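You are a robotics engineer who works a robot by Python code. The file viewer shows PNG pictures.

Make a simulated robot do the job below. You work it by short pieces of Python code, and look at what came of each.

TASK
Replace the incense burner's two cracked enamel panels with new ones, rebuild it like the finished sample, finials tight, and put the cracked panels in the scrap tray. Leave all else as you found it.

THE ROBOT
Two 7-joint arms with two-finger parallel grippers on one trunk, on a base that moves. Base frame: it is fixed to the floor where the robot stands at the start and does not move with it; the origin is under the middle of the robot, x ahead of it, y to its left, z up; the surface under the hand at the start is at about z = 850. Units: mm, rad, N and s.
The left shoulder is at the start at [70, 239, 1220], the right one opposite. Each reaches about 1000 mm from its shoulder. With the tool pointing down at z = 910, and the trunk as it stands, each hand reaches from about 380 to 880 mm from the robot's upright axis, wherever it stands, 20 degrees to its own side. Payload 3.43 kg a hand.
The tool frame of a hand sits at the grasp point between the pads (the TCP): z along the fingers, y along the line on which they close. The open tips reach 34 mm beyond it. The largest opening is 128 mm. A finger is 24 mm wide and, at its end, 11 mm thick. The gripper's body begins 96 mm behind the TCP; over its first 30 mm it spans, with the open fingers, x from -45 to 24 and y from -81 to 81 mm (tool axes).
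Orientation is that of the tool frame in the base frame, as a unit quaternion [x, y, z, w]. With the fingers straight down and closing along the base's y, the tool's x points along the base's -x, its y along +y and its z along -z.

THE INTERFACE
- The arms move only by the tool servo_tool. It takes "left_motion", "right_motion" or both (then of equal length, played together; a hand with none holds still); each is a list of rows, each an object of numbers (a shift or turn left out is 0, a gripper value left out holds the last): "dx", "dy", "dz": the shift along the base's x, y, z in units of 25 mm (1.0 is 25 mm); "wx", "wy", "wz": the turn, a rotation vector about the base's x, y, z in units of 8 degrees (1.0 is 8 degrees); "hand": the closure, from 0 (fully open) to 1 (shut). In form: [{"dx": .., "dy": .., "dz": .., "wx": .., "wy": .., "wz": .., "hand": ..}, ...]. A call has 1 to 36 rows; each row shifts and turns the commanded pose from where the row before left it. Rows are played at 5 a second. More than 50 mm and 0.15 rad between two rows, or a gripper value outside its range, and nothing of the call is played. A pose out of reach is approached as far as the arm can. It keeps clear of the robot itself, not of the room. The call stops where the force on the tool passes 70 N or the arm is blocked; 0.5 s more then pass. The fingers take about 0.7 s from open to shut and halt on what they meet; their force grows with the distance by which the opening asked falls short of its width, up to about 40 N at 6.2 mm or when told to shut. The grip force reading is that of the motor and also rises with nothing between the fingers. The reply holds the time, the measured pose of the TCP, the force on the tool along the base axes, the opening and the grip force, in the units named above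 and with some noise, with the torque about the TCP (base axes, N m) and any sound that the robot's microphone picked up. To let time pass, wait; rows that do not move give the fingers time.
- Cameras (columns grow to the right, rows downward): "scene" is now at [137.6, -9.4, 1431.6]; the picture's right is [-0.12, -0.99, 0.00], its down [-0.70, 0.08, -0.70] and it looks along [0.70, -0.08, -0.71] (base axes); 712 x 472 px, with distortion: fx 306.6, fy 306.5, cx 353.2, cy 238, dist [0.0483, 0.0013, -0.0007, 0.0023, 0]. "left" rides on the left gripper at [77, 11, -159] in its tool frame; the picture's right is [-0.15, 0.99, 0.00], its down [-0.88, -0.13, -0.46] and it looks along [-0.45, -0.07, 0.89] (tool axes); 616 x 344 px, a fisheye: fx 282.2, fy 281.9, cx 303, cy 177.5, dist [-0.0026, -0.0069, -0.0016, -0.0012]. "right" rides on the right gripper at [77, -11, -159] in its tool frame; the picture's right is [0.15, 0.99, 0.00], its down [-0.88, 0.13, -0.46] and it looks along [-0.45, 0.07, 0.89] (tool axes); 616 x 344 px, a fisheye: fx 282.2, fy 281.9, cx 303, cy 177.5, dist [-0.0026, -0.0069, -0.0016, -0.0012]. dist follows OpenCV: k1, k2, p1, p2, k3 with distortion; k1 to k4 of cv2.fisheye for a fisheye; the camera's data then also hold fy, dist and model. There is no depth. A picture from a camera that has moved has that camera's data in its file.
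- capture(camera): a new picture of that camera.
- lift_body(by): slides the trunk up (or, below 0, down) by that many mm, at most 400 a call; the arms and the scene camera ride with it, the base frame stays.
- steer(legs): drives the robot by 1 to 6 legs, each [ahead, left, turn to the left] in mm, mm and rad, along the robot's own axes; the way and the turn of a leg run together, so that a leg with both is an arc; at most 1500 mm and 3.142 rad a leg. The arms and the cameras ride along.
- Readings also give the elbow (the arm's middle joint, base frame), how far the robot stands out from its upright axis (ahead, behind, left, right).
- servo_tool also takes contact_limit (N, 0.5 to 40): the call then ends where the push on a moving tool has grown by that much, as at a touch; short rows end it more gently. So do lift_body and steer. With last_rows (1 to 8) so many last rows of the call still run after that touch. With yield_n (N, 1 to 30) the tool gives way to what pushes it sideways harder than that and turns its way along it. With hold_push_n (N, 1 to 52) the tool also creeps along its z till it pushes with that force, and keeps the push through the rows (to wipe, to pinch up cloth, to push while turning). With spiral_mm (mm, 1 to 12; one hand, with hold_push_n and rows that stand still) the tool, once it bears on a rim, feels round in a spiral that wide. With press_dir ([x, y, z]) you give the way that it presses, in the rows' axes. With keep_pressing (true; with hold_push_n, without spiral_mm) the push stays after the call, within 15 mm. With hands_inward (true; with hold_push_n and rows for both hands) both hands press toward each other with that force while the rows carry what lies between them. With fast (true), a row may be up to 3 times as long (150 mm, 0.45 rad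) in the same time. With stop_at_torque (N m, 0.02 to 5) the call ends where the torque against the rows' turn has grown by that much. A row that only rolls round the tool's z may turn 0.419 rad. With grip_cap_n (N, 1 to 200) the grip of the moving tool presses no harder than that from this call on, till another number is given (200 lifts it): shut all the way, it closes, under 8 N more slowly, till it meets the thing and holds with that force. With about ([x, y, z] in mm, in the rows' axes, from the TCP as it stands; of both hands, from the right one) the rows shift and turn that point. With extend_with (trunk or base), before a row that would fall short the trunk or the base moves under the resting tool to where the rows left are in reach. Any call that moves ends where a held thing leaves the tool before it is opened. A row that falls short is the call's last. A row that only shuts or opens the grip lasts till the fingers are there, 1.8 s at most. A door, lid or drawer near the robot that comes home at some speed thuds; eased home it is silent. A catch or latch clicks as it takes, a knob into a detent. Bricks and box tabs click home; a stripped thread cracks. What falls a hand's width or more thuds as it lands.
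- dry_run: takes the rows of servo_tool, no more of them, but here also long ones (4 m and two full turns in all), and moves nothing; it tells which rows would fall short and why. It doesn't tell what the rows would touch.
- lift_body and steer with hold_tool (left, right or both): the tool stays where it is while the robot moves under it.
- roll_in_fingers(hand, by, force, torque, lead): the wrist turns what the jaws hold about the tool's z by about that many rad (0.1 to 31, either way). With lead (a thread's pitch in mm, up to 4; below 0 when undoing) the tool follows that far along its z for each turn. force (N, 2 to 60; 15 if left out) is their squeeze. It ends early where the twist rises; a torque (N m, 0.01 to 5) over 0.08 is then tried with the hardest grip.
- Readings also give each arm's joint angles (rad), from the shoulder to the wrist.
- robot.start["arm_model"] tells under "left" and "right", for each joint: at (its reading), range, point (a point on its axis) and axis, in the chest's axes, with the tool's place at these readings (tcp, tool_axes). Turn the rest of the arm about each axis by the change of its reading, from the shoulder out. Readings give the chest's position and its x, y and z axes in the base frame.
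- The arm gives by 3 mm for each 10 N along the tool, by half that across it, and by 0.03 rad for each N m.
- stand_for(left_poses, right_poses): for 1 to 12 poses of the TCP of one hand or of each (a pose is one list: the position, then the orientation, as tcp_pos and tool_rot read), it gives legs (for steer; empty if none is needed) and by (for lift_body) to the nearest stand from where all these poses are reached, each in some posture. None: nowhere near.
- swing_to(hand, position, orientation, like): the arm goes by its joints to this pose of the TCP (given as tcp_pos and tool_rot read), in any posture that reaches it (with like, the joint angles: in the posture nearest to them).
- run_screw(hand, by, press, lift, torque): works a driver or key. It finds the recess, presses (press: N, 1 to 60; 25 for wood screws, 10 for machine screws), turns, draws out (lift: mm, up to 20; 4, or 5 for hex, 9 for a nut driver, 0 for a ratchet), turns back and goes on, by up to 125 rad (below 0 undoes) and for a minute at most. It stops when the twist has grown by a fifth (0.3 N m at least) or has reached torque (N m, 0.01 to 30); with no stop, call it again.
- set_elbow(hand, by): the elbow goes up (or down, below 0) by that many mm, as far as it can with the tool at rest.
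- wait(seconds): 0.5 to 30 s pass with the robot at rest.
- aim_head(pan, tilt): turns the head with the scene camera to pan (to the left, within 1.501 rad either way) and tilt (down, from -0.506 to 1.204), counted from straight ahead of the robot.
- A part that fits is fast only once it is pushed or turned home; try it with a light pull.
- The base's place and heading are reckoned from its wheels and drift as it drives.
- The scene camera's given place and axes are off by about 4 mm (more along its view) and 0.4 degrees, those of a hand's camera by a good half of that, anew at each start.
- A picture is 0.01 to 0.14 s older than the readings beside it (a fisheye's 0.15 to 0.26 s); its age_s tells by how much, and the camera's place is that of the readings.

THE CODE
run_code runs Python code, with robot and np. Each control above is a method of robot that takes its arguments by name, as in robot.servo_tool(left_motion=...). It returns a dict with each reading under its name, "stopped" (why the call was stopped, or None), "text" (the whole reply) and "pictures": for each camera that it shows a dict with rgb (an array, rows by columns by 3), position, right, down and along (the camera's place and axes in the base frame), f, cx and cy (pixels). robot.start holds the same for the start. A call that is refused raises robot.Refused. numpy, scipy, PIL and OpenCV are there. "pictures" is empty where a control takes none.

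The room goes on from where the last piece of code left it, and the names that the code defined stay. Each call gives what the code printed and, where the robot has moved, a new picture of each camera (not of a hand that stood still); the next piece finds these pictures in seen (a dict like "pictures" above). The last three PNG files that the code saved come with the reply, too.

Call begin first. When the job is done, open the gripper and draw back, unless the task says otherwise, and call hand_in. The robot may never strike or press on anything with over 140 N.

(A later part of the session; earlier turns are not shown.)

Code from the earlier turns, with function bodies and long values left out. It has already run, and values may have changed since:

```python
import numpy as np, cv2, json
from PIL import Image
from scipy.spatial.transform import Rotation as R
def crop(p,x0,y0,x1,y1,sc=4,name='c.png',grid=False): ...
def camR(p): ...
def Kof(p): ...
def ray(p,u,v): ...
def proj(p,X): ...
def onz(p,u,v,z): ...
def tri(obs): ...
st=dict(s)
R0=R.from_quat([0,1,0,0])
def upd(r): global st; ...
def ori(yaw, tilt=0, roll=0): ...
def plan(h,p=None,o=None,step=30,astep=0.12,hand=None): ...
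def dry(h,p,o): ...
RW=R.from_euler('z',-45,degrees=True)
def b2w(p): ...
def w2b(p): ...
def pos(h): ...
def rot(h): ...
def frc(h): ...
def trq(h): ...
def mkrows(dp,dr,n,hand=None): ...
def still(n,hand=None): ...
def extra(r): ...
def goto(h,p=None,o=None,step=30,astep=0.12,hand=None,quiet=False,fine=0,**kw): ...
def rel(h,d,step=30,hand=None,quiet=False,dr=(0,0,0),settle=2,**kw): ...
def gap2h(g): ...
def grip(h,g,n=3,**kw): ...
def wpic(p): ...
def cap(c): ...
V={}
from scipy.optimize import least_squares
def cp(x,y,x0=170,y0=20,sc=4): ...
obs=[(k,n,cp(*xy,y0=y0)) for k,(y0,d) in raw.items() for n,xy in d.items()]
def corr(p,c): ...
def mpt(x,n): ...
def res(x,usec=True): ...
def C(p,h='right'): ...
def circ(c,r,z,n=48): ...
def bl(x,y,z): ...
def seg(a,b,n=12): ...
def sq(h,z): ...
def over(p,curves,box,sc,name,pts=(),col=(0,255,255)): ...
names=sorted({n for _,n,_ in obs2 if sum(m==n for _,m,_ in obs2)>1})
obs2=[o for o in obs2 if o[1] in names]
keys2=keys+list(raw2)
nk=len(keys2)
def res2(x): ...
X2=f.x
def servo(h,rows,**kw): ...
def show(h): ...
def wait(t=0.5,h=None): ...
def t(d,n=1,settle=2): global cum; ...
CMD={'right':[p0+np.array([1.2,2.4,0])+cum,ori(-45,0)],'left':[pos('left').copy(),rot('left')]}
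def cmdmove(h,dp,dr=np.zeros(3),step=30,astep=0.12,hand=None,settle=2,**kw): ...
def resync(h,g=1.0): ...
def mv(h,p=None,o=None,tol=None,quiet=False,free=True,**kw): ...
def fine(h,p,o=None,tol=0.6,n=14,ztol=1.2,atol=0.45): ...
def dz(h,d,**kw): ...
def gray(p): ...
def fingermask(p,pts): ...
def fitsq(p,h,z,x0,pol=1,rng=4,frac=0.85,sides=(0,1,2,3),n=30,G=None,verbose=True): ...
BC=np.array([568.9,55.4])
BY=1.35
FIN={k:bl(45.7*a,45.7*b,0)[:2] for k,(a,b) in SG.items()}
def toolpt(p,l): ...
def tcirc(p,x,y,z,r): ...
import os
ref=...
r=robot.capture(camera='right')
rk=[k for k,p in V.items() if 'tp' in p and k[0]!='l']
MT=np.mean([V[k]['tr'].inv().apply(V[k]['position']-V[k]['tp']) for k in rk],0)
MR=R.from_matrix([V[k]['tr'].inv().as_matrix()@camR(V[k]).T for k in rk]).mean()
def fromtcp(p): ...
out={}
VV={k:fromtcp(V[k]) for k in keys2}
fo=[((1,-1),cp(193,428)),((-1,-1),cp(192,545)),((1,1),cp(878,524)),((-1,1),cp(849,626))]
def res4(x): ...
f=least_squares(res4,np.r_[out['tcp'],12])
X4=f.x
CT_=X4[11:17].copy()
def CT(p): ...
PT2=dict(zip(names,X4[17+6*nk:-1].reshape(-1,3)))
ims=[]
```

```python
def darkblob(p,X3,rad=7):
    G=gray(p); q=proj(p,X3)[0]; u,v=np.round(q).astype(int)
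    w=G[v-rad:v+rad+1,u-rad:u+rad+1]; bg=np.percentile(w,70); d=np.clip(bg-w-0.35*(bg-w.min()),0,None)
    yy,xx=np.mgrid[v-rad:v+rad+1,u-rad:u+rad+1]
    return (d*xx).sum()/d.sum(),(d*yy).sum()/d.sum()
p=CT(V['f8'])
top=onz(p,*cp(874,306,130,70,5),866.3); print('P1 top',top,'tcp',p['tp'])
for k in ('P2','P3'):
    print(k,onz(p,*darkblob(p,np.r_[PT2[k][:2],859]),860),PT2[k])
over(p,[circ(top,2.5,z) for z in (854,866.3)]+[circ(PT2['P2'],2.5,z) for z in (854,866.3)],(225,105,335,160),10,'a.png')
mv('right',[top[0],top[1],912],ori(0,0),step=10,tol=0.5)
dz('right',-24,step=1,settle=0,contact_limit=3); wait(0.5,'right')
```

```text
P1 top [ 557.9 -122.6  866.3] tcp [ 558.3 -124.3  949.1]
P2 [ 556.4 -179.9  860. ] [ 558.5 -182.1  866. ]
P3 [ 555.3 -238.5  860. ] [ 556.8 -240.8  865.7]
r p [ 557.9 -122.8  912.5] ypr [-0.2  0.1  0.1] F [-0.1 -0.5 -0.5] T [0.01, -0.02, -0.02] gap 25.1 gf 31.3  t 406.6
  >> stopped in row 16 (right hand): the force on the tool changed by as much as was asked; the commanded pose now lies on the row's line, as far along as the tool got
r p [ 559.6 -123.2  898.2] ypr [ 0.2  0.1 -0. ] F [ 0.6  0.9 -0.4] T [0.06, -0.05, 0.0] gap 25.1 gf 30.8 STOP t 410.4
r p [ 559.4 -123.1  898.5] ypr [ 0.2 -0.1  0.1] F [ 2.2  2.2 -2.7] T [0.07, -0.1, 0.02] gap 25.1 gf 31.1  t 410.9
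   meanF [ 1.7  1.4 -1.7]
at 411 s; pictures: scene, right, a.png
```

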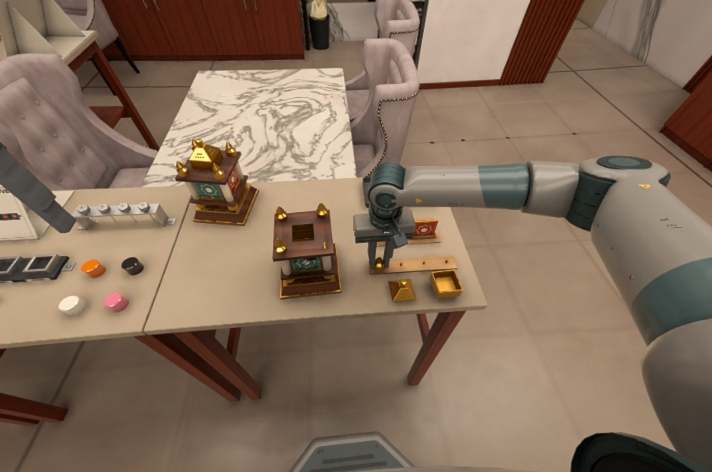

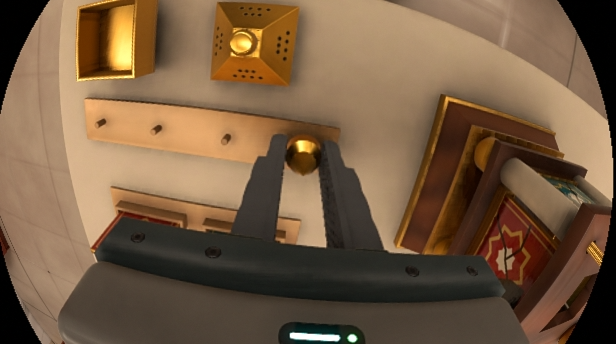

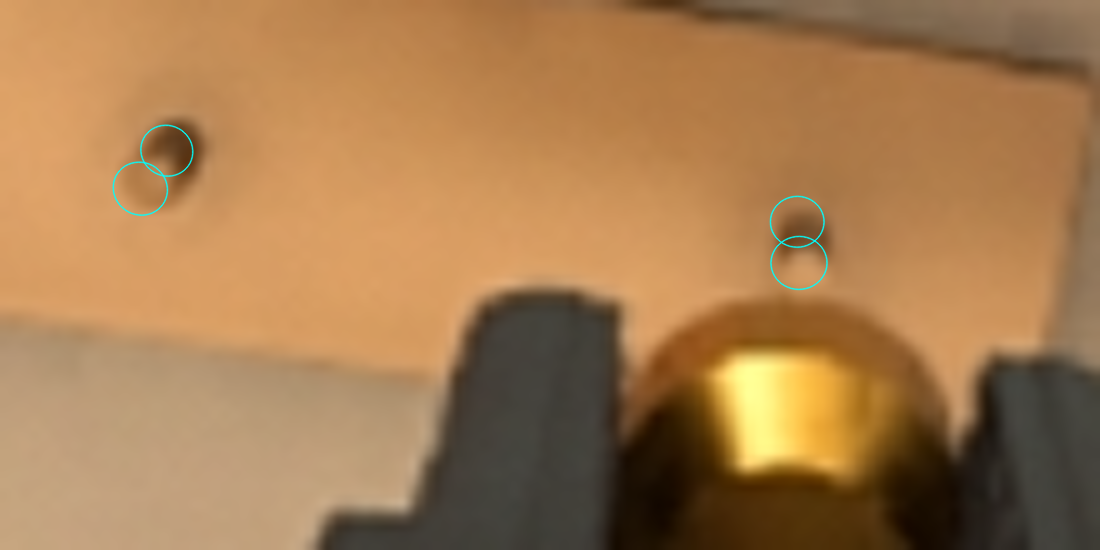

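```python
cmdmove('right',[0.7,0.5,0])
dz('right',-9,step=1,settle=0,contact_limit=5); wait(0.5,'right')
```

```text
>> stopped in row 7 (right hand): the force on the tool changed by as much as was asked; the commanded pose now lies on the row's line, as far along as the tool got
r p [ 559.2 -121.6  894.3] ypr [ 0.2  0.1 -0. ] F [0.6 0.6 0. ] T [-0.02, -0.01, -0.04] gap 25.1 gf 31.4 STOP t 413.6
r p [ 559.  -121.6  894.3] ypr [ 0.2 -0.  -0.1] F [ 2.1  0.2 -0.9] T [-0.04, -0.11, -0.05] gap 25.1 gf 31.0  t 414.1
   meanF [ 1.   0.1 -0. ]
at 414 s; pictures: scene
```

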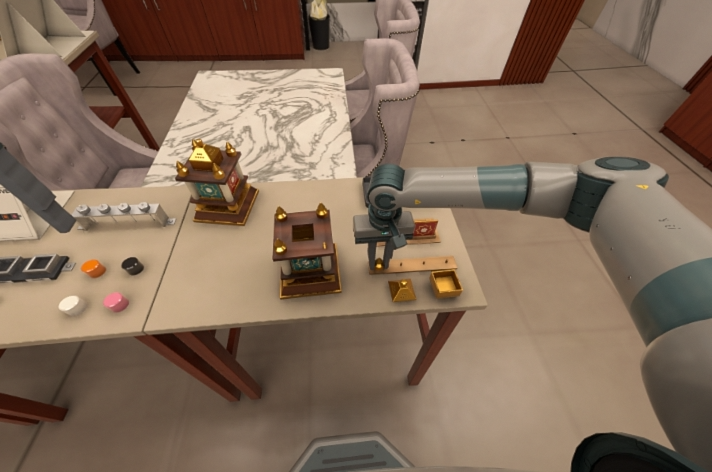

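```python
PEG={'FR':pos('right').copy()}
grip('right',42)
dz('right',55,step=15)
mv('right',[559,-122,1110],ori(0,0))
def topfit():
    mv('right',[585,56,1110],ori(0,0),hand=0,quiet=True); wait(); p=cap('right')
    a=fitsq(C(p),63.5,1005.2,[*BC,BY]); b=fitsq(CT(p),63.1,1004,[*BC,BY]); return p
V['t1']=topfit()
def unscrew(k):
    c=FIN[k]
    mv('right',[c[0],c[1],1100],ori(-45,0),hand=gap2h(42),quiet=True)
    mv('right',[c[0],c[1],1042],ori(-45,0),step=8,tol=0.7,contact_limit=6)
    if st['stopped']: return False
    for i in range(3):
        r=upd(robot.roll_in_fingers(hand='right',by=-31,force=20,lead=-1.0)); extra(r); show('right')
        if r['stopped']: print(r['stopped']); break
    CMD['right']=[np.r_[c,pos('right')[2]],ori((rot('right')*R0.inv()).as_euler('ZYX',degrees=True)[0],0)]
    return bool(r['stopped'] and 'come off' in r['stopped'])
print(unscrew('FL'))
wait(0.5,'right')
```

```text
r p [ 559.2 -122.   894.9] ypr [ 0.2 -0.  -0.1] F [-0.6 -0.3 -0.1] T [0.01, 0.0, 0.01] gap 41.8 gf 0.0  t 415.1
r p [ 558.6 -123.2  951.3] ypr [ 0.2 -0.  -0.1] F [-0.1 -0.8 -0.4] T [0.01, 0.01, 0.0] gap 41.8 gf 0.1  t 416.5
r p [ 559.  -122.2 1113.3] ypr [ 0.2  0.2 -0.1] F [-1.   0.3  0.8] T [-0.03, -0.03, 0.01] gap 41.8 gf 0.0  t 418.3
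fit [569.34, 55.09, 1.31, 0.32] n 90 med 0.1
fit [569.46, 55.45, 1.17, 0.3] n 90 med 0.11
r p [ 521.6   99.8 1042.2] ypr [-45.2  -0.3   0. ] F [ 0.2 -0.2  0.5] T [0.01, 0.01, 0.01] gap 41.9 gf 0.1  t 431.4
  >> fingers rolled: -14.329
  >> strokes: 7
r p [ 522.8  101.8 1045.2] ypr [55.9 -0.6  0.3] F [ 1.3  0.7 -0.7] T [-0.01, -0.01, -0.01] gap 38.8 gf 0.1  t 497.5
  >> fingers rolled: -15.708
  >> strokes: 6
r p [ 520.7  100.7 1047.5] ypr [55.9  0.6  0.2] F [ 0.1 -0.2 -0.4] T [-0.0, 0.01, 0.03] gap 38.6 gf 0.0  t 566.3
  >> fingers rolled: -9.634
  >> strokes: 7
r p [ 522.1  101.1 1050.7] ypr [-106.6   -0.1   -0.6] F [0.4 0.2 0. ] T [0.02, 0.01, 0.0] gap 39.4 gf 0.1  t 635.6
False
r p [ 522.1  101.  1050.6] ypr [-106.6   -0.1   -0.6] F [ 0.3 -0.1 -0.7] T [0.01, -0.01, -0.01] gap 39.4 gf 0.1  t 636.1
   meanF [-0.1 -0.1  0.1]
at 636 s; pictures: scene, right
```

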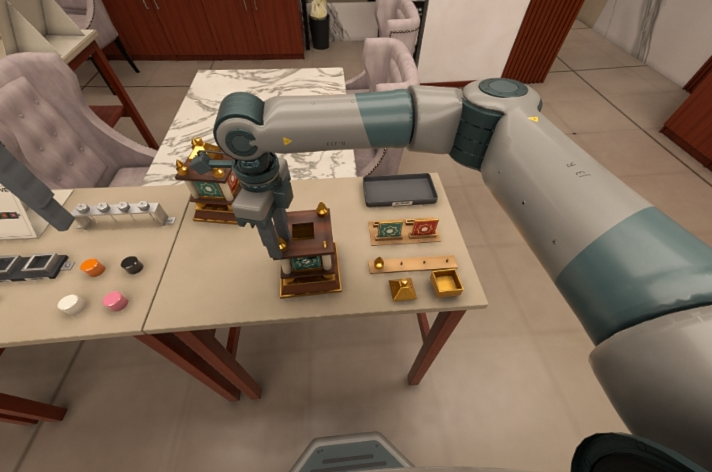

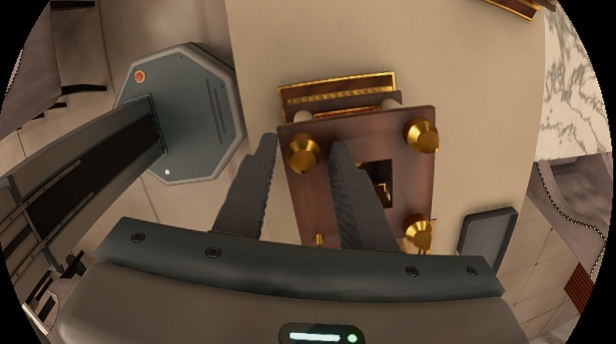

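```python
p=CT(cap('right')); c=FIN['FL']
over(p,[circ(pos('right'),13,1020),circ(pos('right'),13,1005)],(260,110,350,200),10,'a.png',pts=[np.r_[pos('right')[:2],z] for z in (1047,1052,1057)])
mv('right',[c[0],c[1],1046],None,step=3)
grip('right',0,n=5,grip_cap_n=20); wait(0.5,'right')
dz('right',6,step=0.7,settle=0,contact_limit=3.5); wait(0.5,'right')
```

```text
r p [ 522.8  101.8 1046.9] ypr [-106.6   -0.1   -0.6] F [ 0.7 -0.3 -0.2] T [-0.01, -0.01, 0.04] gap 39.4 gf 0.1  t 637.1
r p [ 523.1  102.2 1046.8] ypr [-106.6   -0.2   -0.8] F [ 0.8 -0.3 -0.2] T [-0.03, 0.01, 0.01] gap 25.3 gf 19.7  t 638.8
r p [ 523.1  102.2 1046.8] ypr [-106.6   -0.2   -0.8] F [ 0.6 -0.1  0.1] T [-0.02, -0.02, 0.0] gap 25.3 gf 18.9  t 639.3
   meanF [-0.4 -0.5  0.2]
r p [ 523.   101.1 1051.1] ypr [-106.6   -0.4   -0.7] F [-0.7 -0.3 -1. ] T [-0.01, -0.01, -0.01] gap 25.3 gf 19.6  t 641.4
r p [ 523.8  100.3 1052.7] ypr [-106.6   -0.3   -0.8] F [-0.   0.1 -1.4] T [-0.0, 0.01, 0.02] gap 25.3 gf 19.0  t 641.9
   meanF [ 0.1  0.2 -1. ]
at 642 s; pictures: scene, right, a.png
```

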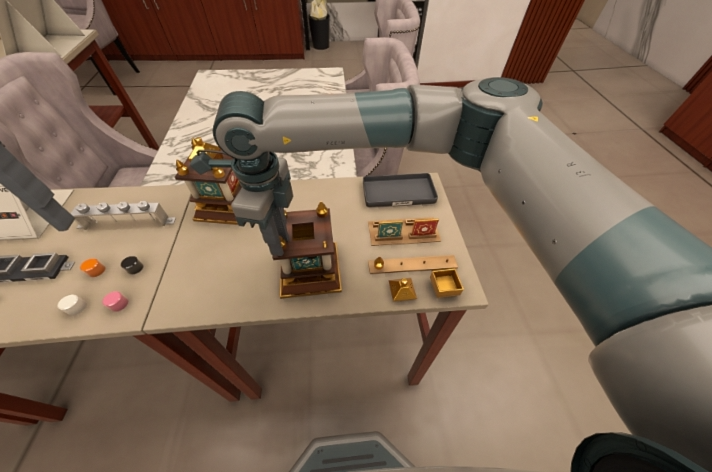

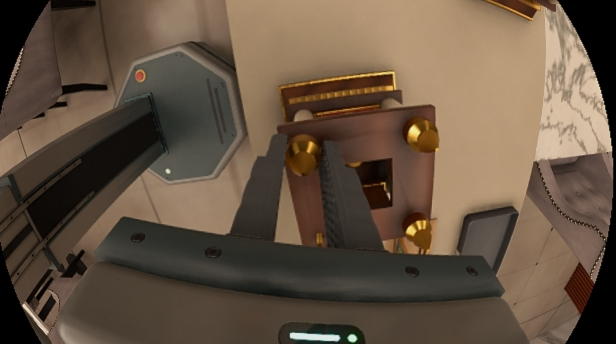

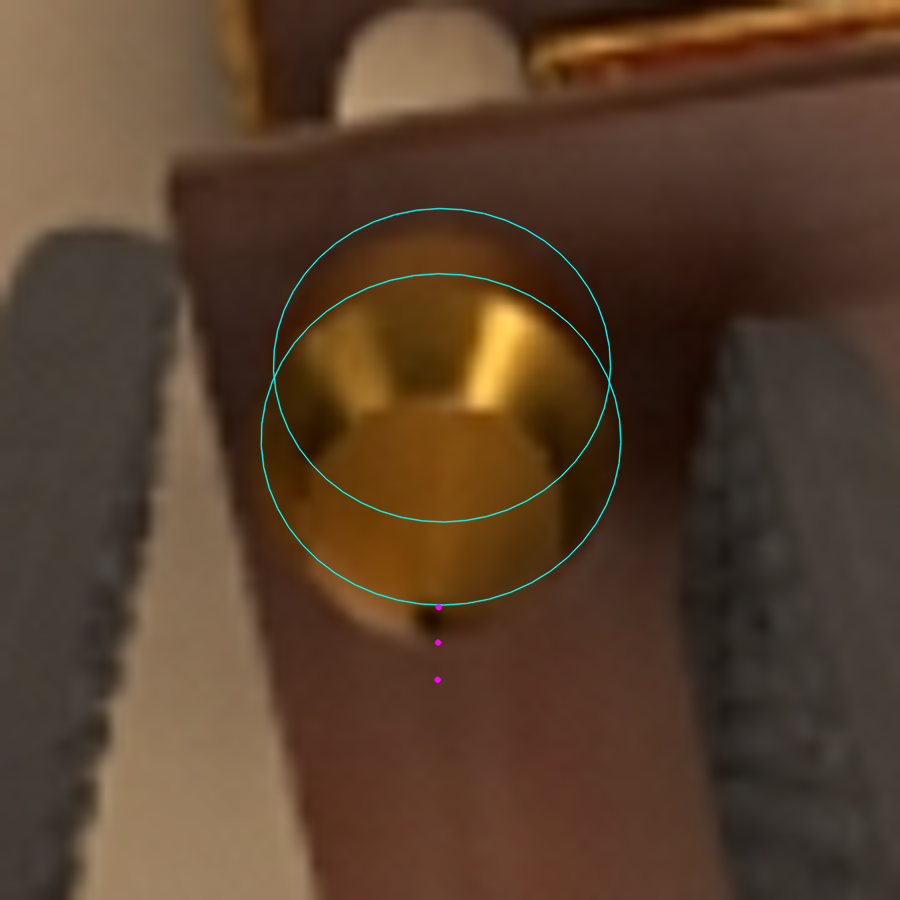

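```python
dz('right',14,step=2,contact_limit=4)
assert not st['stopped']
dz('right',42,step=10)
def pegdown(k,name):
    P=PT2[k]
    mv('right',[P[0],P[1],1110],ori(0,0),quiet=True)
    mv('right',[P[0],P[1],952],ori(0,0),step=20,tol=0.7)
    wait(); p=CT(cap('right'))
    q=onz(p,*darkblob(p,np.r_[P[:2],858],5),857.5); print('peg',q,P)
    over(p,[circ(q,2.5,z) for z in (855,866.3)]+[tcirc(p,0,0,39,13),tcirc(p,0,0,24,13)],(265,110,345,185),10,name)
    return q
mv('right',None,ori(0,0))
q=pegdown('P2','a.png')
```

```text
r p [ 521.8  101.4 1067.6] ypr [-106.6   -0.3   -0.8] F [-0.5  0.8 -1.3] T [0.01, 0.04, 0.02] gap 25.3 gf 19.1  t 643.9
r p [ 522.3   99.8 1107.7] ypr [-106.6   -0.4   -0.7] F [-0.5  0.4 -0.8] T [-0.01, -0.01, 0.03] gap 25.3 gf 19.9  t 645.5
r p [ 523.5  100.  1108.6] ypr [-0.   0.2 -0.4] F [-0.3  0.1 -1.1] T [0.03, -0.01, 0.06] gap 25.3 gf 19.4  t 649.3
r p [ 558.3 -182.6  951.3] ypr [ 0.1 -0.1  0.1] F [-0.6  0.3 -0.8] T [0.0, 0.0, -0.03] gap 25.3 gf 19.8  t 663.4
peg [ 557.4 -183.2  857.5] [ 558.5 -182.1  866. ]
at 664 s; pictures: scene, right, a.png
```

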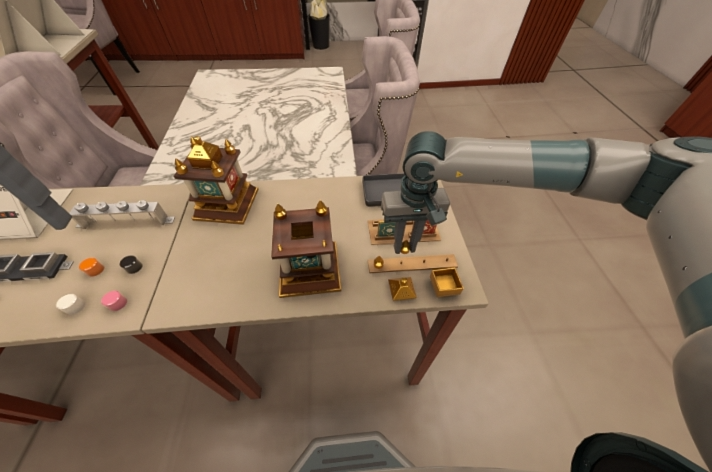

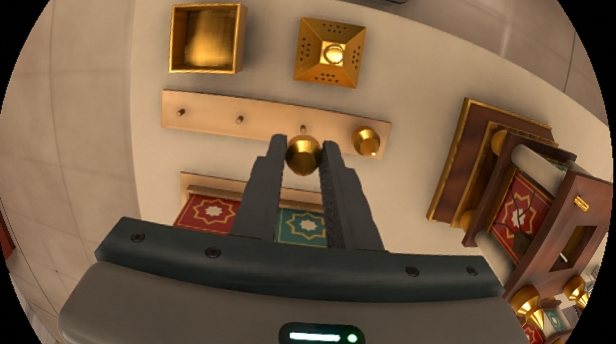

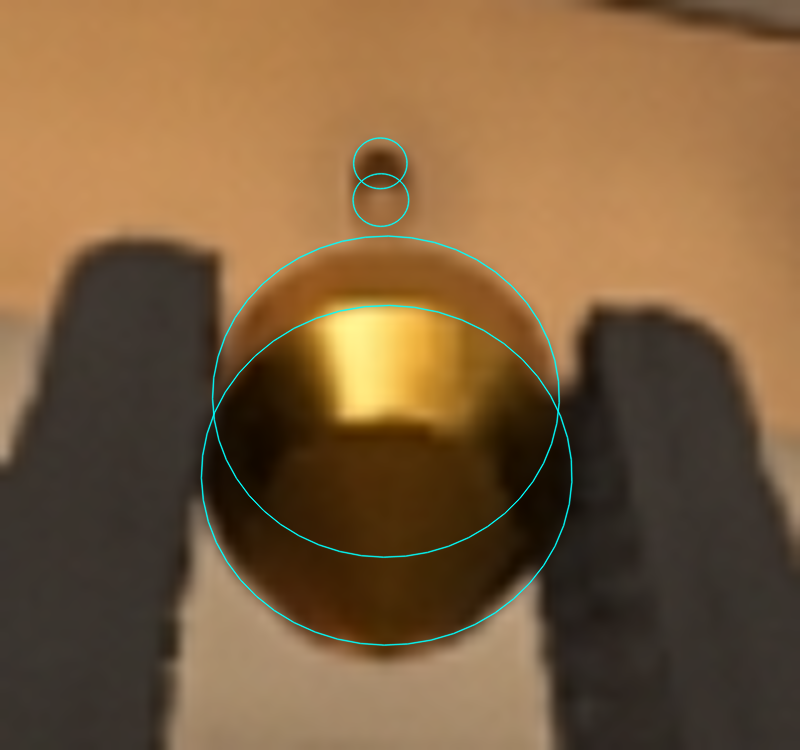

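```python
def seat(q):
    mv('right',[q[0]+0.7,q[1],912],ori(0,0),step=10,tol=0.6)
    for i in range(3):
        dz('right',886-CMD['right'][0][2],step=1,settle=0,contact_limit=4+i); wait(0.5,'right')
        if pos('right')[2]<896.5: return True
        F=RW.inv().apply(st['right_mean force'])
        if pos('right')[2]>902.5: return False
        cmdmove('right',np.r_[np.clip(F[:2]*0.3,-1,1),0])
    return False
ok=seat(q); print(ok)
```

```text
r p [ 558.4 -183.4  912.2] ypr [ 0.1 -0.1  0.1] F [ 0.4 -0.4 -0.1] T [0.01, -0.03, -0.01] gap 25.3 gf 19.2  t 665.3
  >> stopped in row 11 (right hand): the force on the tool changed by as much as was asked; the commanded pose now lies on the row's line, as far along as the tool got
r p [ 558.7 -183.1  904.6] ypr [ 0.1  0.1 -0.4] F [ 0.1  0.7 -0.4] T [0.02, -0.01, -0.01] gap 25.3 gf 19.4 STOP t 668.1
r p [ 558.5 -182.5  904.5] ypr [ 0.1  0.1 -0.4] F [-0.1 -0.1 -1.2] T [-0.03, -0.01, 0.0] gap 25.3 gf 19.7  t 668.6
   meanF [ 0.4  0.2 -0.5]
False
at 669 s; pictures: scene, right
```

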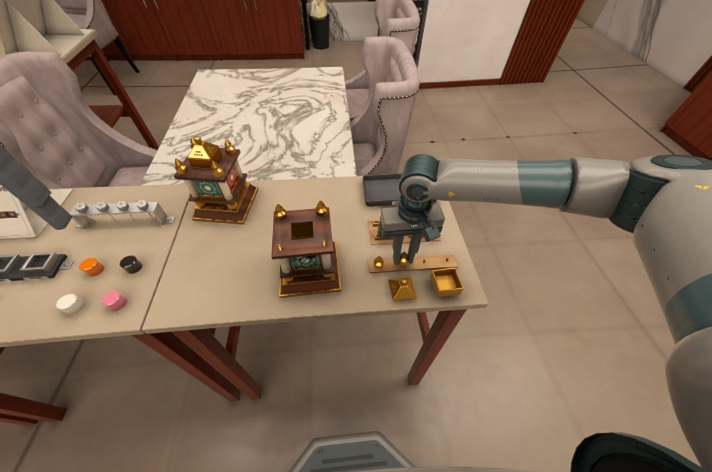

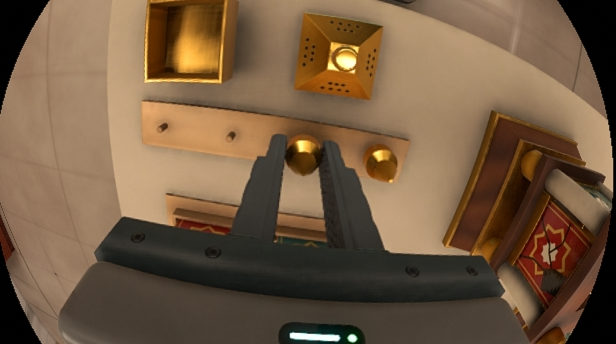

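```python
p=CT(cap('right'))
for k in ('P3','P4'): print(k,onz(p,*darkblob(p,np.r_[PT2[k][:2],859]),860)-PT2[k])
r=servo('right',still(10),hold_push_n=4,spiral_mm=3); show('right'); print(r['stopped'])
wait(0.5,'right')
```

```text
P3 [-0.8  2.2 -5.7]
P4 [-0.5  2.7 -5.8]
  >> the right tool went since the first touch: [0.4, 0.0, -10.7]
  >> stopped in row 10 (right hand): it sank and bears again, or is held from two sides; the commanded pose is now the measured one
r p [ 558.5 -181.7  893.3] ypr [-0.  -0.2 -0.2] F [-1.2 -1.2  1.5] T [-0.01, 0.01, 0.03] gap 25.3 gf 19.3 STOP t 672.4
stopped in row 10 (right hand): it sank and bears again, or is held from two sides; the commanded pose is now the measured one
r p [ 558.5 -181.7  893.3] ypr [-0.  -0.1 -0.2] F [ 0.8  0.1 -0.7] T [-0.01, -0.05, 0.01] gap 25.3 gf 19.4  t 672.9
   meanF [ 0.1 -0.3 -0.3]
at 673 s; pictures: scene, right
```

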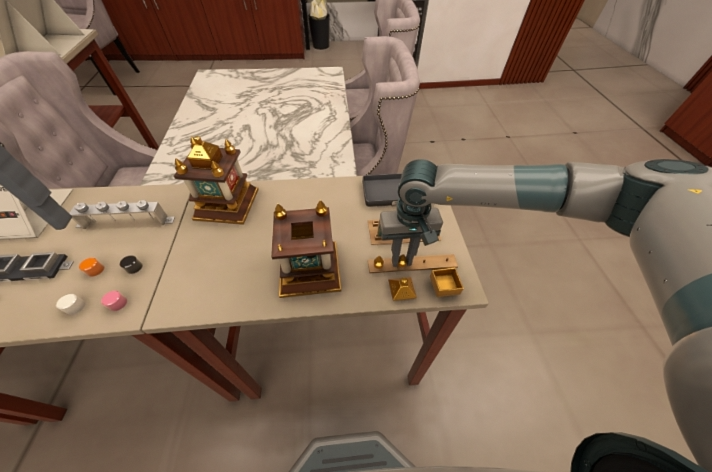

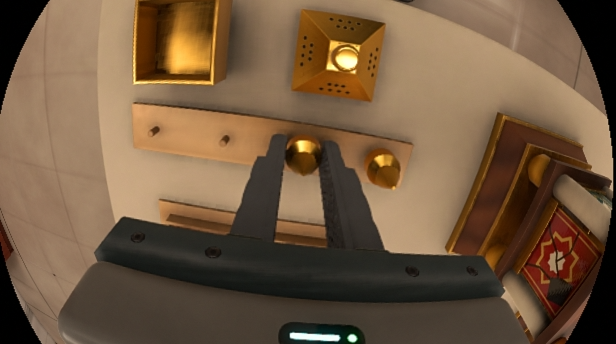

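```python
resync('right'); PEG['FL']=pos('right').copy()
grip('right',42)
dz('right',55,step=15)
mv('right',[559,-182,1110],ori(0,0))
V['t2']=topfit()
def yawof(h): return (rot(h)*R0.inv()).as_euler('ZYX',degrees=True)[0]
def unscrew(k,start=True):
    c=FIN[k]; tot=0
    if start:
        mv('right',[c[0],c[1],1100],ori(-45,0),hand=gap2h(42),quiet=True)
        mv('right',[c[0],c[1],1042],ori(-45,0),step=8,tol=0.7,contact_limit=6)
        if st['stopped']: return False
    for i,by in enumerate((12.5,6.3,6.3,6.3,6.3)):
        r=upd(robot.roll_in_fingers(hand='right',by=-by,force=20,lead=-0.8)); extra(r); show('right')
        CMD['right']=[np.r_[c,pos('right')[2]],ori(yawof('right'),0)]
        if r['stopped']:
            print(r['stopped']); return 'come off' in r['stopped']
        grip('right',0,n=5,grip_cap_n=20); z0=CMD['right'][0][2]
        dz('right',6,step=0.7,settle=2,contact_limit=3.5)
        if not st['stopped'] and frc('right')[2]>-2.5: return True
        mv('right',[c[0],c[1],z0],None,step=2,free=False)
    return False
ok=unscrew('BR'); print(ok)
wait(0.5,'right')
```

```text
r p [ 558.3 -181.9  893.5] ypr [-0.  -0.1 -0.2] F [ 0.4  0.1 -0.6] T [-0.01, -0.03, 0.0] gap 42.5 gf 0.0  t 673.9
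r p [ 558.6 -183.   948.2] ypr [-0.  -0.1 -0.2] F [-0.1 -0.1  0.6] T [-0.02, -0.02, 0.01] gap 42.5 gf 0.1  t 675.3
r p [ 563.1 -182.6 1111.4] ypr [0.1 0.  0. ] F [-0.7  0.7 -0.1] T [-0.02, -0.02, 0.0] gap 42.5 gf 0.0  t 677.3
fit [569.33, 54.42, 1.29, 0.1] n 89 med 0.13
fit [568.68, 54.0, 1.01, 0.33] n 89 med 0.14
r p [ 615.5   10.5 1041. ] ypr [-45.2  -0.2   0.1] F [ 0.4 -0.4 -0.5] T [0.04, -0.01, 0.03] gap 41.9 gf 0.0  t 686.5
  >> fingers rolled: -12.497
  >> strokes: 6
r p [ 615.6   10.3 1044.3] ypr [-49.1   0.3   0.5] F [ 0.3 -0.3 -0.4] T [0.02, 0.02, 0.03] gap 38.6 gf 0.0  t 742.1
r p [ 615.7   10.5 1044.2] ypr [-49.2   0.3   0.3] F [-0.2 -0.2 -1.4] T [-0.01, 0.01, 0.01] gap 24.8 gf 19.6  t 743.9
  >> stopped in row 4 (right hand): the force on the tool changed by as much as was asked; the commanded pose now lies on the row's line, as far along as the tool got
r p [ 615.7   10.5 1044.2] ypr [-49.2   0.3   0.3] F [-1.4 -1.4 -0.3] T [0.01, 0.01, 0.01] gap 24.8 gf 19.2 STOP t 745.2
r p [ 615.7   10.5 1044.2] ypr [-49.2   0.3   0.3] F [-0.1 -1.4 -0.5] T [0.01, 0.02, -0.01] gap 24.8 gf 19.1  t 745.9
  >> fingers rolled: -6.301
  >> strokes: 4
r p [ 616.1   10.1 1044.4] ypr [-48.1   0.9   0.1] F [ 0.5  0.6 -0.4] T [0.02, 0.05, 0.06] gap 38.9 gf 0.1  t 776.4
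r p [ 616.6   10.5 1045.1] ypr [-48.1   0.8  -0. ] F [-1.  -0.   0.2] T [0.04, -0.01, 0.03] gap 24.8 gf 19.4  t 778.2
  >> stopped in row 3 (right hand): the force on the tool changed by as much as was asked; the commanded pose now lies on the row's line, as far along as the tool got
r p [ 616.5   10.4 1045.1] ypr [-48.1   0.9   0.1] F [ 2.1 -0.6 -0.7] T [-0.01, -0.05, 0.03] gap 24.8 gf 19.4 STOP t 779.4
r p [ 616.5   10.4 1045.1] ypr [-48.1   0.9   0.1] F [ 1.8 -0.5  0. ] T [-0.01, -0.04, 0.03] gap 24.8 gf 19.0  t 780.1
  >> fingers rolled: -6.301
  >> strokes: 4
r p [ 617.8   11.5 1045.9] ypr [-47.2   1.3  -0.5] F [-0.6  0.1  0.3] T [0.0, 0.0, 0.03] gap 38.8 gf 0.0  t 810.4
r p [ 616.3   10.5 1046.2] ypr [-47.3   1.4  -0.7] F [-3.3 -0.2 -0.5] T [-0.09, 0.05, -0.02] gap 24.6 gf 19.5  t 812.2
  >> stopped in row 4 (right hand): the force on the tool changed by as much as was asked; the commanded pose now lies on the row's line, as far along as the tool got
r p [ 616.3   10.5 1046.2] ypr [-47.4   1.6  -0.5] F [-0.4  0.6  0.5] T [-0.12, 0.02, 0.02] gap 24.6 gf 19.0 STOP t 813.6
r p [ 616.3   10.5 1046.1] ypr [-47.3   1.5  -0.6] F [-2.5  0.1  0.3] T [-0.1, 0.01, -0.03] gap 24.6 gf 19.2  t 814.3
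  >> fingers rolled: -6.301
  >> strokes: 6
r p [ 617.4   11.8 1045.9] ypr [-43.2   1.5  -0.3] F [0.8 0.3 0.7] T [-0.0, 0.01, 0.0] gap 39.0 gf 0.1  t 854.2
r p [ 617.4   11.7 1045.9] ypr [-43.1   1.5  -0.6] F [-0.2 -0.9  0.1] T [-0.04, 0.01, 0.03] gap 24.9 gf 18.4  t 856.0
r p [ 616.7   11.3 1051.9] ypr [-43.1   1.4  -0.2] F [ 0.2 -0.4 -0.5] T [0.01, -0.02, -0.02] gap 24.9 gf 18.2  t 858.4
True
r p [ 616.7   11.2 1051.9] ypr [-43.1   1.4  -0.2] F [ 0.6  0.7 -0.7] T [-0.02, -0.01, 0.01] gap 24.9 gf 18.6  t 858.9
   meanF [ 0.  -0.2 -0.7]
at 859 s; pictures: scene, right
```

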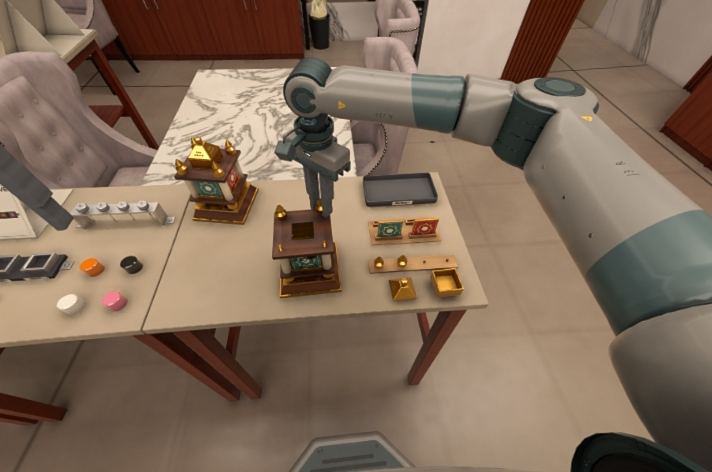

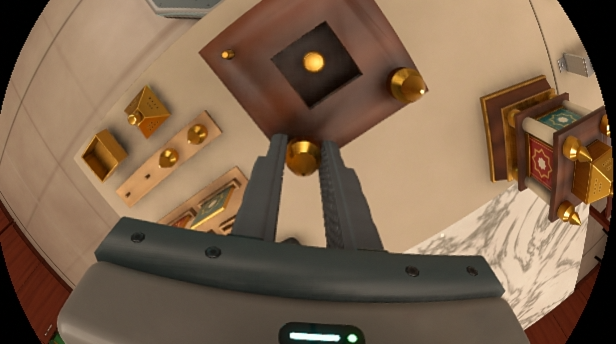

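```python
resync('right')
dz('right',14,step=2,contact_limit=4)
assert not st['stopped']
dz('right',42,step=10)
mv('right',None,ori(0,0))
q=pegdown('P3','a.png')
def seat2(q):
    ok=seat(q)
    if not ok:
        r=servo('right',still(10),hold_push_n=4,spiral_mm=3); resync('right'); wait(0.5,'right')
    return pos('right')[2]<897
ok=seat2(q+[0,0.6,0]); print(ok)
```

```text
r p [ 615.6    9.3 1066.4] ypr [-43.1   1.4  -0.2] F [ 0.6 -0.1 -1. ] T [0.01, 0.03, -0.03] gap 24.9 gf 18.2  t 860.9
r p [ 617.9   12.1 1108.7] ypr [-43.1   1.4  -0.2] F [ 1.3  0.1 -0.5] T [-0.01, -0.01, 0.02] gap 24.9 gf 18.6  t 862.5
r p [ 616.     9.7 1108. ] ypr [-0.   0.3  0. ] F [-0.7 -0.3 -1.5] T [0.05, 0.01, 0.04] gap 24.9 gf 18.9  t 864.5
r p [ 556.9 -240.8  952.1] ypr [-0.   0.3  0. ] F [ 0.6  0.5 -0.2] T [0.01, -0.01, 0.01] gap 24.9 gf 17.9  t 869.5
peg [ 557.  -241.5  857.5] [ 556.8 -240.8  865.7]
r p [ 557.6 -240.6  911.9] ypr [-0.2 -0.1 -0.1] F [-0.2 -0.1 -2.1] T [-0.01, -0.01, 0.0] gap 24.9 gf 18.4  t 873.5
  >> stopped in row 13 (right hand): the force on the tool changed by as much as was asked; the commanded pose now lies on the row's line, as far along as the tool got
r p [ 557.2 -240.1  902.3] ypr [-0.1 -0.3 -0. ] F [ 0.1  0.  -1.3] T [-0.01, 0.01, 0.02] gap 24.9 gf 18.3 STOP t 876.5
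r p [ 557.1 -240.1  902.7] ypr [-0.1 -0.3 -0. ] F [-0.9 -0.6 -1.1] T [0.01, -0.03, 0.04] gap 24.9 gf 18.9  t 877.0
   meanF [ 0.5 -0.2 -0.7]
  >> the right tool went since the first touch: [-0.1, -0.4, -10.5]
  >> stopped in row 10 (right hand): it sank and bears again, or is held from two sides; the commanded pose is now the measured one
r p [ 557.6 -241.1  893.5] ypr [-0.   0.  -0.3] F [ 0.  -0.3 -1.2] T [0.02, -0.02, 0.0] gap 24.9 gf 18.4  t 881.0
   meanF [ 0.3  0.2 -0.6]
True
at 881 s; pictures: scene, right, a.png
```

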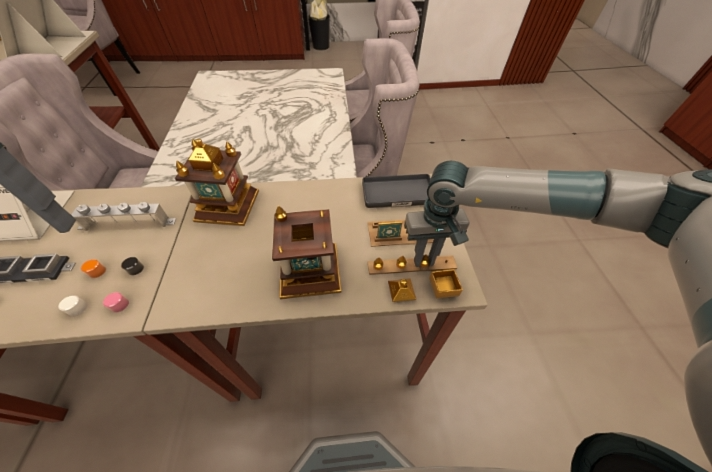

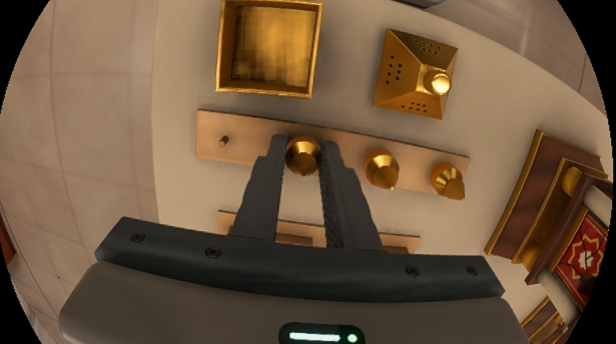

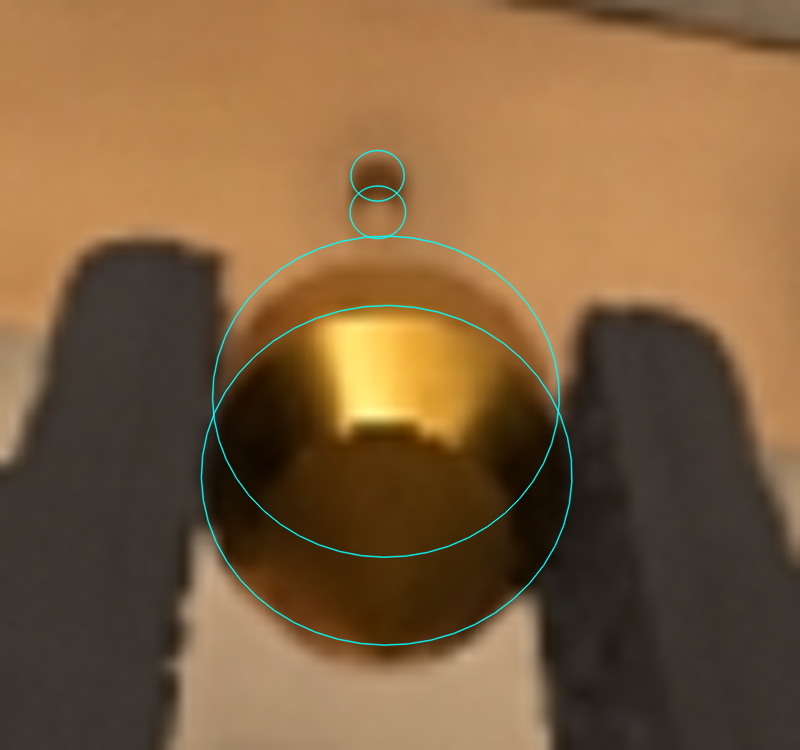

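```python
PEG['BR']=pos('right').copy()
grip('right',42)
dz('right',55,step=15)
mv('right',[559,-240,1110],ori(0,0))
V['t3']=topfit()
def recentre(c,z=None):
    resync('right')
    mv('right',[c[0],c[1],pos('right')[2] if z is None else z],ori(yawof('right'),0),step=3,quiet=True)
def unscrew(k,start=True):
    c=FIN[k]; tot=0
    if start:
        mv('right',[c[0],c[1],1100],ori(-45,0),hand=gap2h(42),quiet=True)
        mv('right',[c[0],c[1],1042],ori(-45,0),step=8,tol=0.7,contact_limit=6)
        if st['stopped']: return False
    for i,by in enumerate((12.5,12.5,6.3,3.2,3.2)):
        r=upd(robot.roll_in_fingers(hand='right',by=-by,force=20,lead=-0.8)); extra(r); show('right')
        if r['stopped']:
            resync('right'); print(r['stopped']); return 'come off' in r['stopped']
        recentre(c)
        if i<2: continue
        grip('right',0,n=5,grip_cap_n=20); z0=CMD['right'][0][2]
        dz('right',6,step=0.7,settle=2,contact_limit=3.5)
        if not st['stopped'] and frc('right')[2]>-2.5: return True
        mv('right',[c[0],c[1],z0],None,step=2,free=False)
    return False
ok=unscrew('BL'); print(ok)
wait(0.5,'right')
```

```text
r p [ 557.6 -240.9  893.1] ypr [-0.   0.1 -0.4] F [ 0.  -1.  -1.2] T [-0.04, 0.01, -0.01] gap 41.7 gf 0.0  t 882.0
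r p [ 557.1 -240.1  947.4] ypr [-0.   0.1 -0.4] F [0.8 0.3 0.5] T [-0.01, 0.02, 0.01] gap 41.7 gf 0.1  t 883.4
r p [ 560.  -237.6 1106.9] ypr [-0.  -0.   0.3] F [-0.4  0.5 -0.1] T [0.02, 0.01, -0.02] gap 41.7 gf 0.1  t 885.3
fit [568.67, 54.1, 1.27, 0.02] n 93 med 0.14
fit [570.16, 55.09, 1.09, 0.22] n 93 med 0.11
r p [ 613.6  101.7 1041.7] ypr [-44.7  -0.2  -0. ] F [-0.4 -0.1  0.2] T [-0.02, 0.02, 0.01] gap 42.7 gf 0.0  t 896.7
  >> fingers rolled: -12.497
  >> strokes: 6
r p [ 615.6  103.8 1044. ] ypr [-48.9   0.1  -0.2] F [-0.6 -0.   0. ] T [-0.01, 0.01, 0.01] gap 38.5 gf 0.1  t 953.0
  >> fingers rolled: -12.497
  >> strokes: 6
r p [ 614.4  104.3 1046.1] ypr [-53.8   0.7   0. ] F [ 0.5 -0.6  0.3] T [0.01, 0.01, -0.02] gap 38.5 gf 0.0  t 1009.8
  >> fingers rolled: -4.887
  >> strokes: 3
r p [ 615.3  104.  1052.4] ypr [46.3  0.3  0.1] F [-0.6 -1.1 -0.9] T [-0.04, -0.04, 0.0] gap 25.1 gf 19.0 STOP t 1029.1
it has come off its thread and is still held
True
r p [ 615.3  104.  1052.5] ypr [46.3  0.3  0.1] F [ 0.1 -1.7 -0.3] T [-0.06, -0.04, 0.01] gap 25.1 gf 18.4  t 1029.6
   meanF [-0.  -1.2 -0.7]
at 1030 s; pictures: scene, right
```

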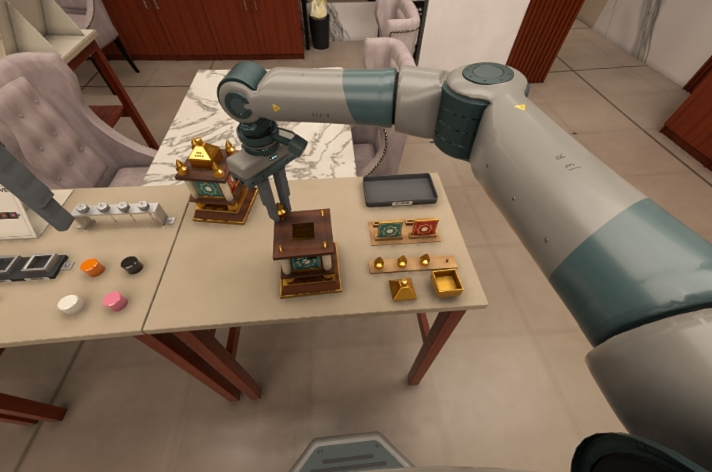

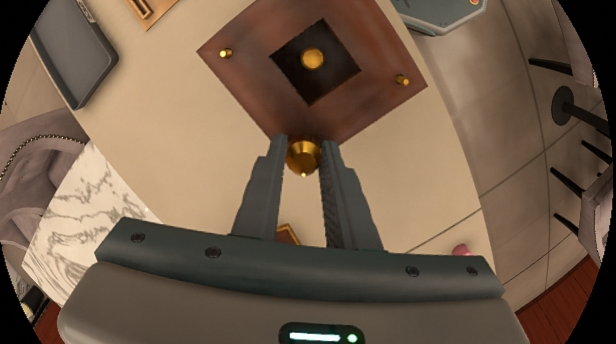

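```python
dz('right',14,step=2,contact_limit=4)
assert not st['stopped']
dz('right',42,step=10)
mv('right',None,ori(0,0))
q=pegdown('P4','a.png')
ok=seat2(q+[0,0.3,0]); print(ok)
if ok:
    PEG['BL']=pos('right').copy()
    grip('right',42)
    dz('right',55,step=15)
    mv('right',[559,-280,1110],ori(0,0))
    V['t4']=topfit(); crop(V['t4'],220,10,400,180,6,'b.png')
```

```text
r p [ 614.9  103.  1066.8] ypr [46.3  0.3  0.2] F [ 0.7  0.1 -1. ] T [0.03, -0.01, 0.0] gap 25.1 gf 19.1  t 1031.7
r p [ 614.1  103.3 1108.9] ypr [46.3  0.3  0.2] F [-0.4 -0.  -1.6] T [0.01, 0.01, -0.02] gap 25.1 gf 19.3  t 1033.2
r p [ 613.1  103.1 1109.5] ypr [-0.   0.1  0.1] F [ 0.3 -0.1 -1.1] T [-0.0, 0.01, -0.01] gap 25.1 gf 19.7  t 1035.3
r p [ 555.4 -299.6  952.1] ypr [-0.3  0.1 -0. ] F [ 0.3  0.3 -1. ] T [0.0, 0.0, 0.04] gap 25.1 gf 18.6  t 1047.8
peg [ 554.7 -302.8  857.5] [ 555.5 -300.1  865.8]
r p [ 555.2 -302.9  912.6] ypr [0.2 0.1 0.1] F [-0.6  0.6 -0.5] T [-0.01, 0.01, 0.01] gap 25.1 gf 19.5  t 1051.8
  >> stopped in row 22 (right hand): the force on the tool changed by as much as was asked; the commanded pose now lies on the row's line, as far along as the tool got
r p [ 556.3 -302.3  893.2] ypr [0.2 0.  0.1] F [-0.1  1.3 -0.4] T [0.06, -0.01, 0.0] gap 25.1 gf 19.4 STOP t 1056.7
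r p [ 556.3 -302.3  893.2] ypr [0.2 0.  0.1] F [ 0.4  1.9 -0.5] T [0.06, 0.01, 0.01] gap 25.1 gf 19.4  t 1057.2
   meanF [ 0.3  1.6 -0.6]
True
r p [ 556.2 -302.2  892.9] ypr [0.2 0.1 0.1] F [ 0.  -0.1 -0.4] T [-0.01, -0.0, 0.0] gap 41.5 gf 0.1  t 1058.5
r p [ 554.8 -303.2  949.2] ypr [0.2 0.  0.1] F [-0.3 -1.1 -0.2] T [0.02, 0.04, 0.01] gap 41.5 gf 0.0  t 1059.8
r p [ 557.6 -278.  1108.2] ypr [0.2 0.  0.1] F [ 0.4 -0.4  0.1] T [0.01, 0.01, 0.04] gap 41.5 gf 0.0  t 1061.6
fit [568.45, 54.48, 1.38, 0.48] n 96 med 0.14
fit [569.22, 54.7, 1.18, 0.3] n 96 med 0.13
at 1065 s; pictures: scene, right, a.png, b.png
```

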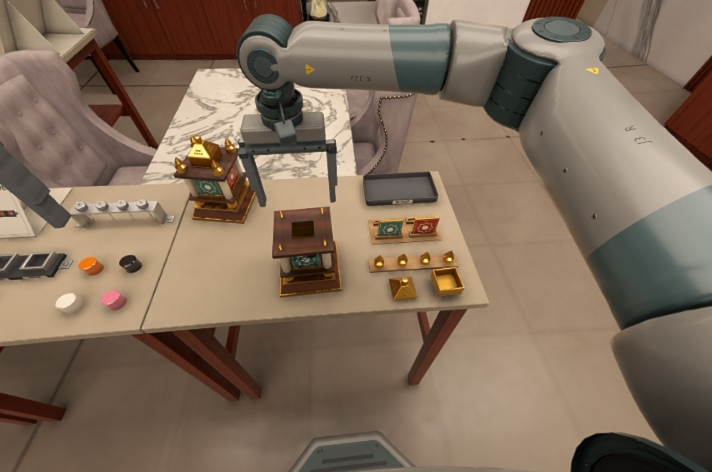

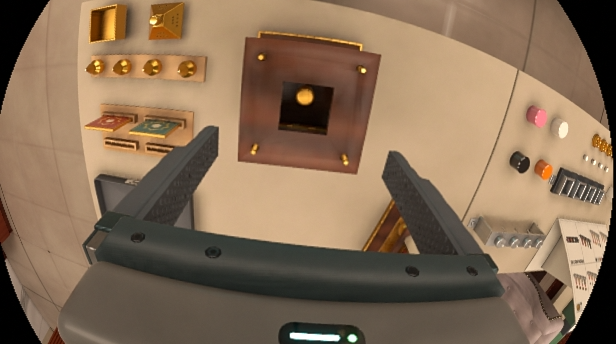

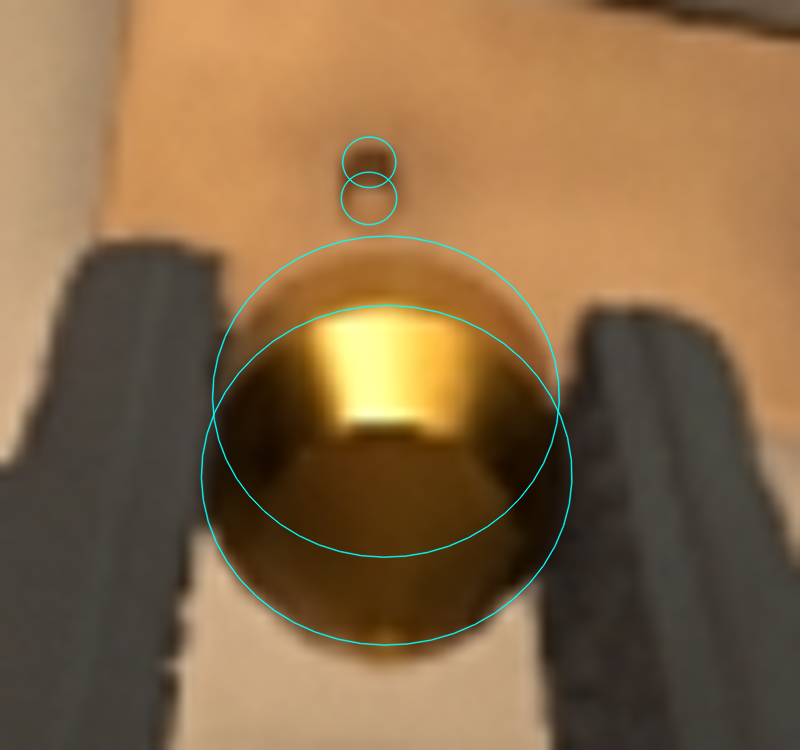

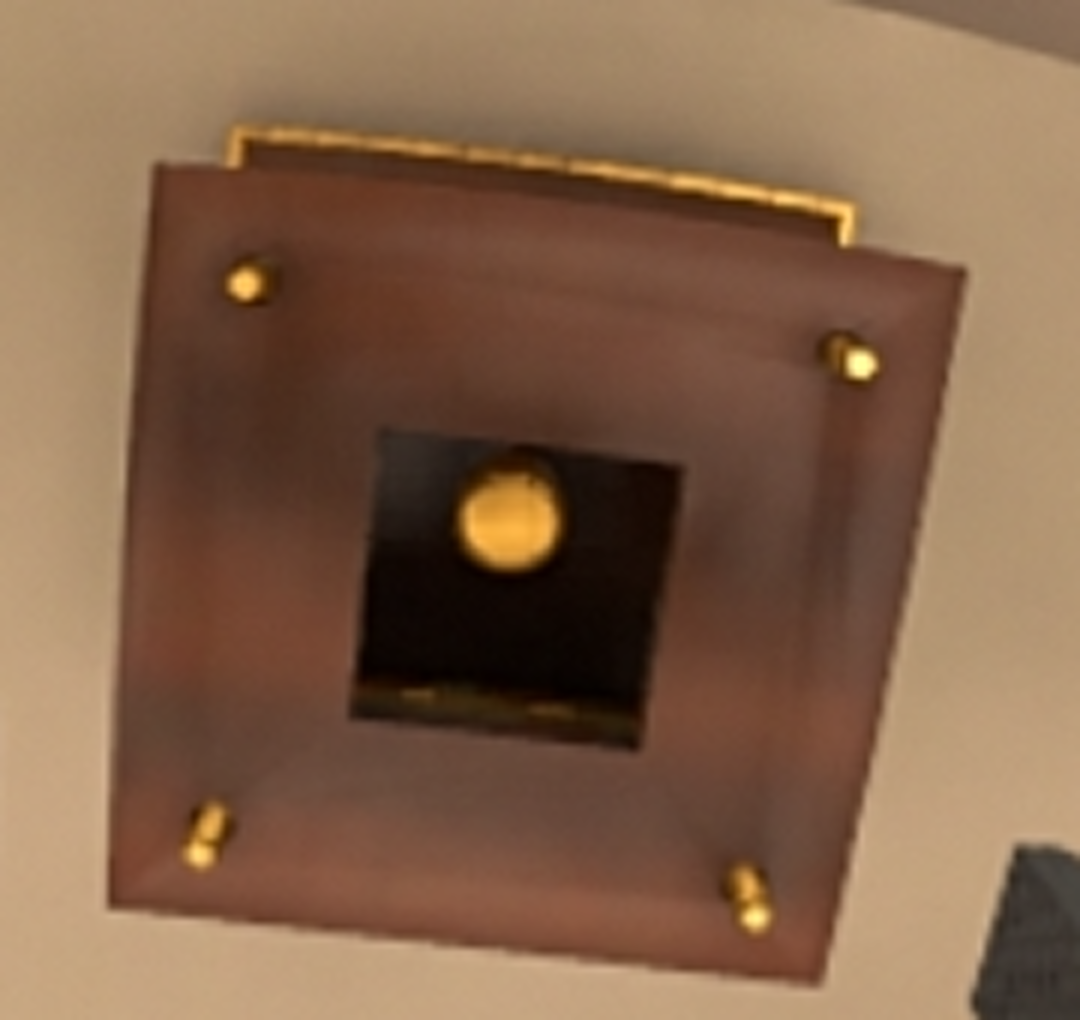

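```python
BC=np.array([569.0,54.9]); BY=1.25
g=bl(0,-43.7,0)
mv('right',[g[0],g[1],1075],ori(BY,0),hand=gap2h(54),tol=0.8)
mv('right',[g[0],g[1],1031.5],ori(BY,0),step=6,tol=0.6,contact_limit=5)
wait(); V['g1']=cap('right')
over(CT(V['g1']),[sq(63.1,1004),sq(24,1004)],(220,50,460,245),5,'a.png')
```

```text
r p [ 570.1   10.5 1074.3] ypr [ 1.2  0.1 -0.1] F [ 0.  -0.1  0.2] T [-0.01, 0.02, 0.0] gap 53.9 gf 0.0  t 1071.7
r p [ 570.4   11.  1031.9] ypr [ 1.2  0.1 -0.1] F [-0.5  0.4  0.7] T [-0.04, 0.03, -0.01] gap 53.9 gf 0.1  t 1075.3
at 1076 s; pictures: scene, right, a.png
```

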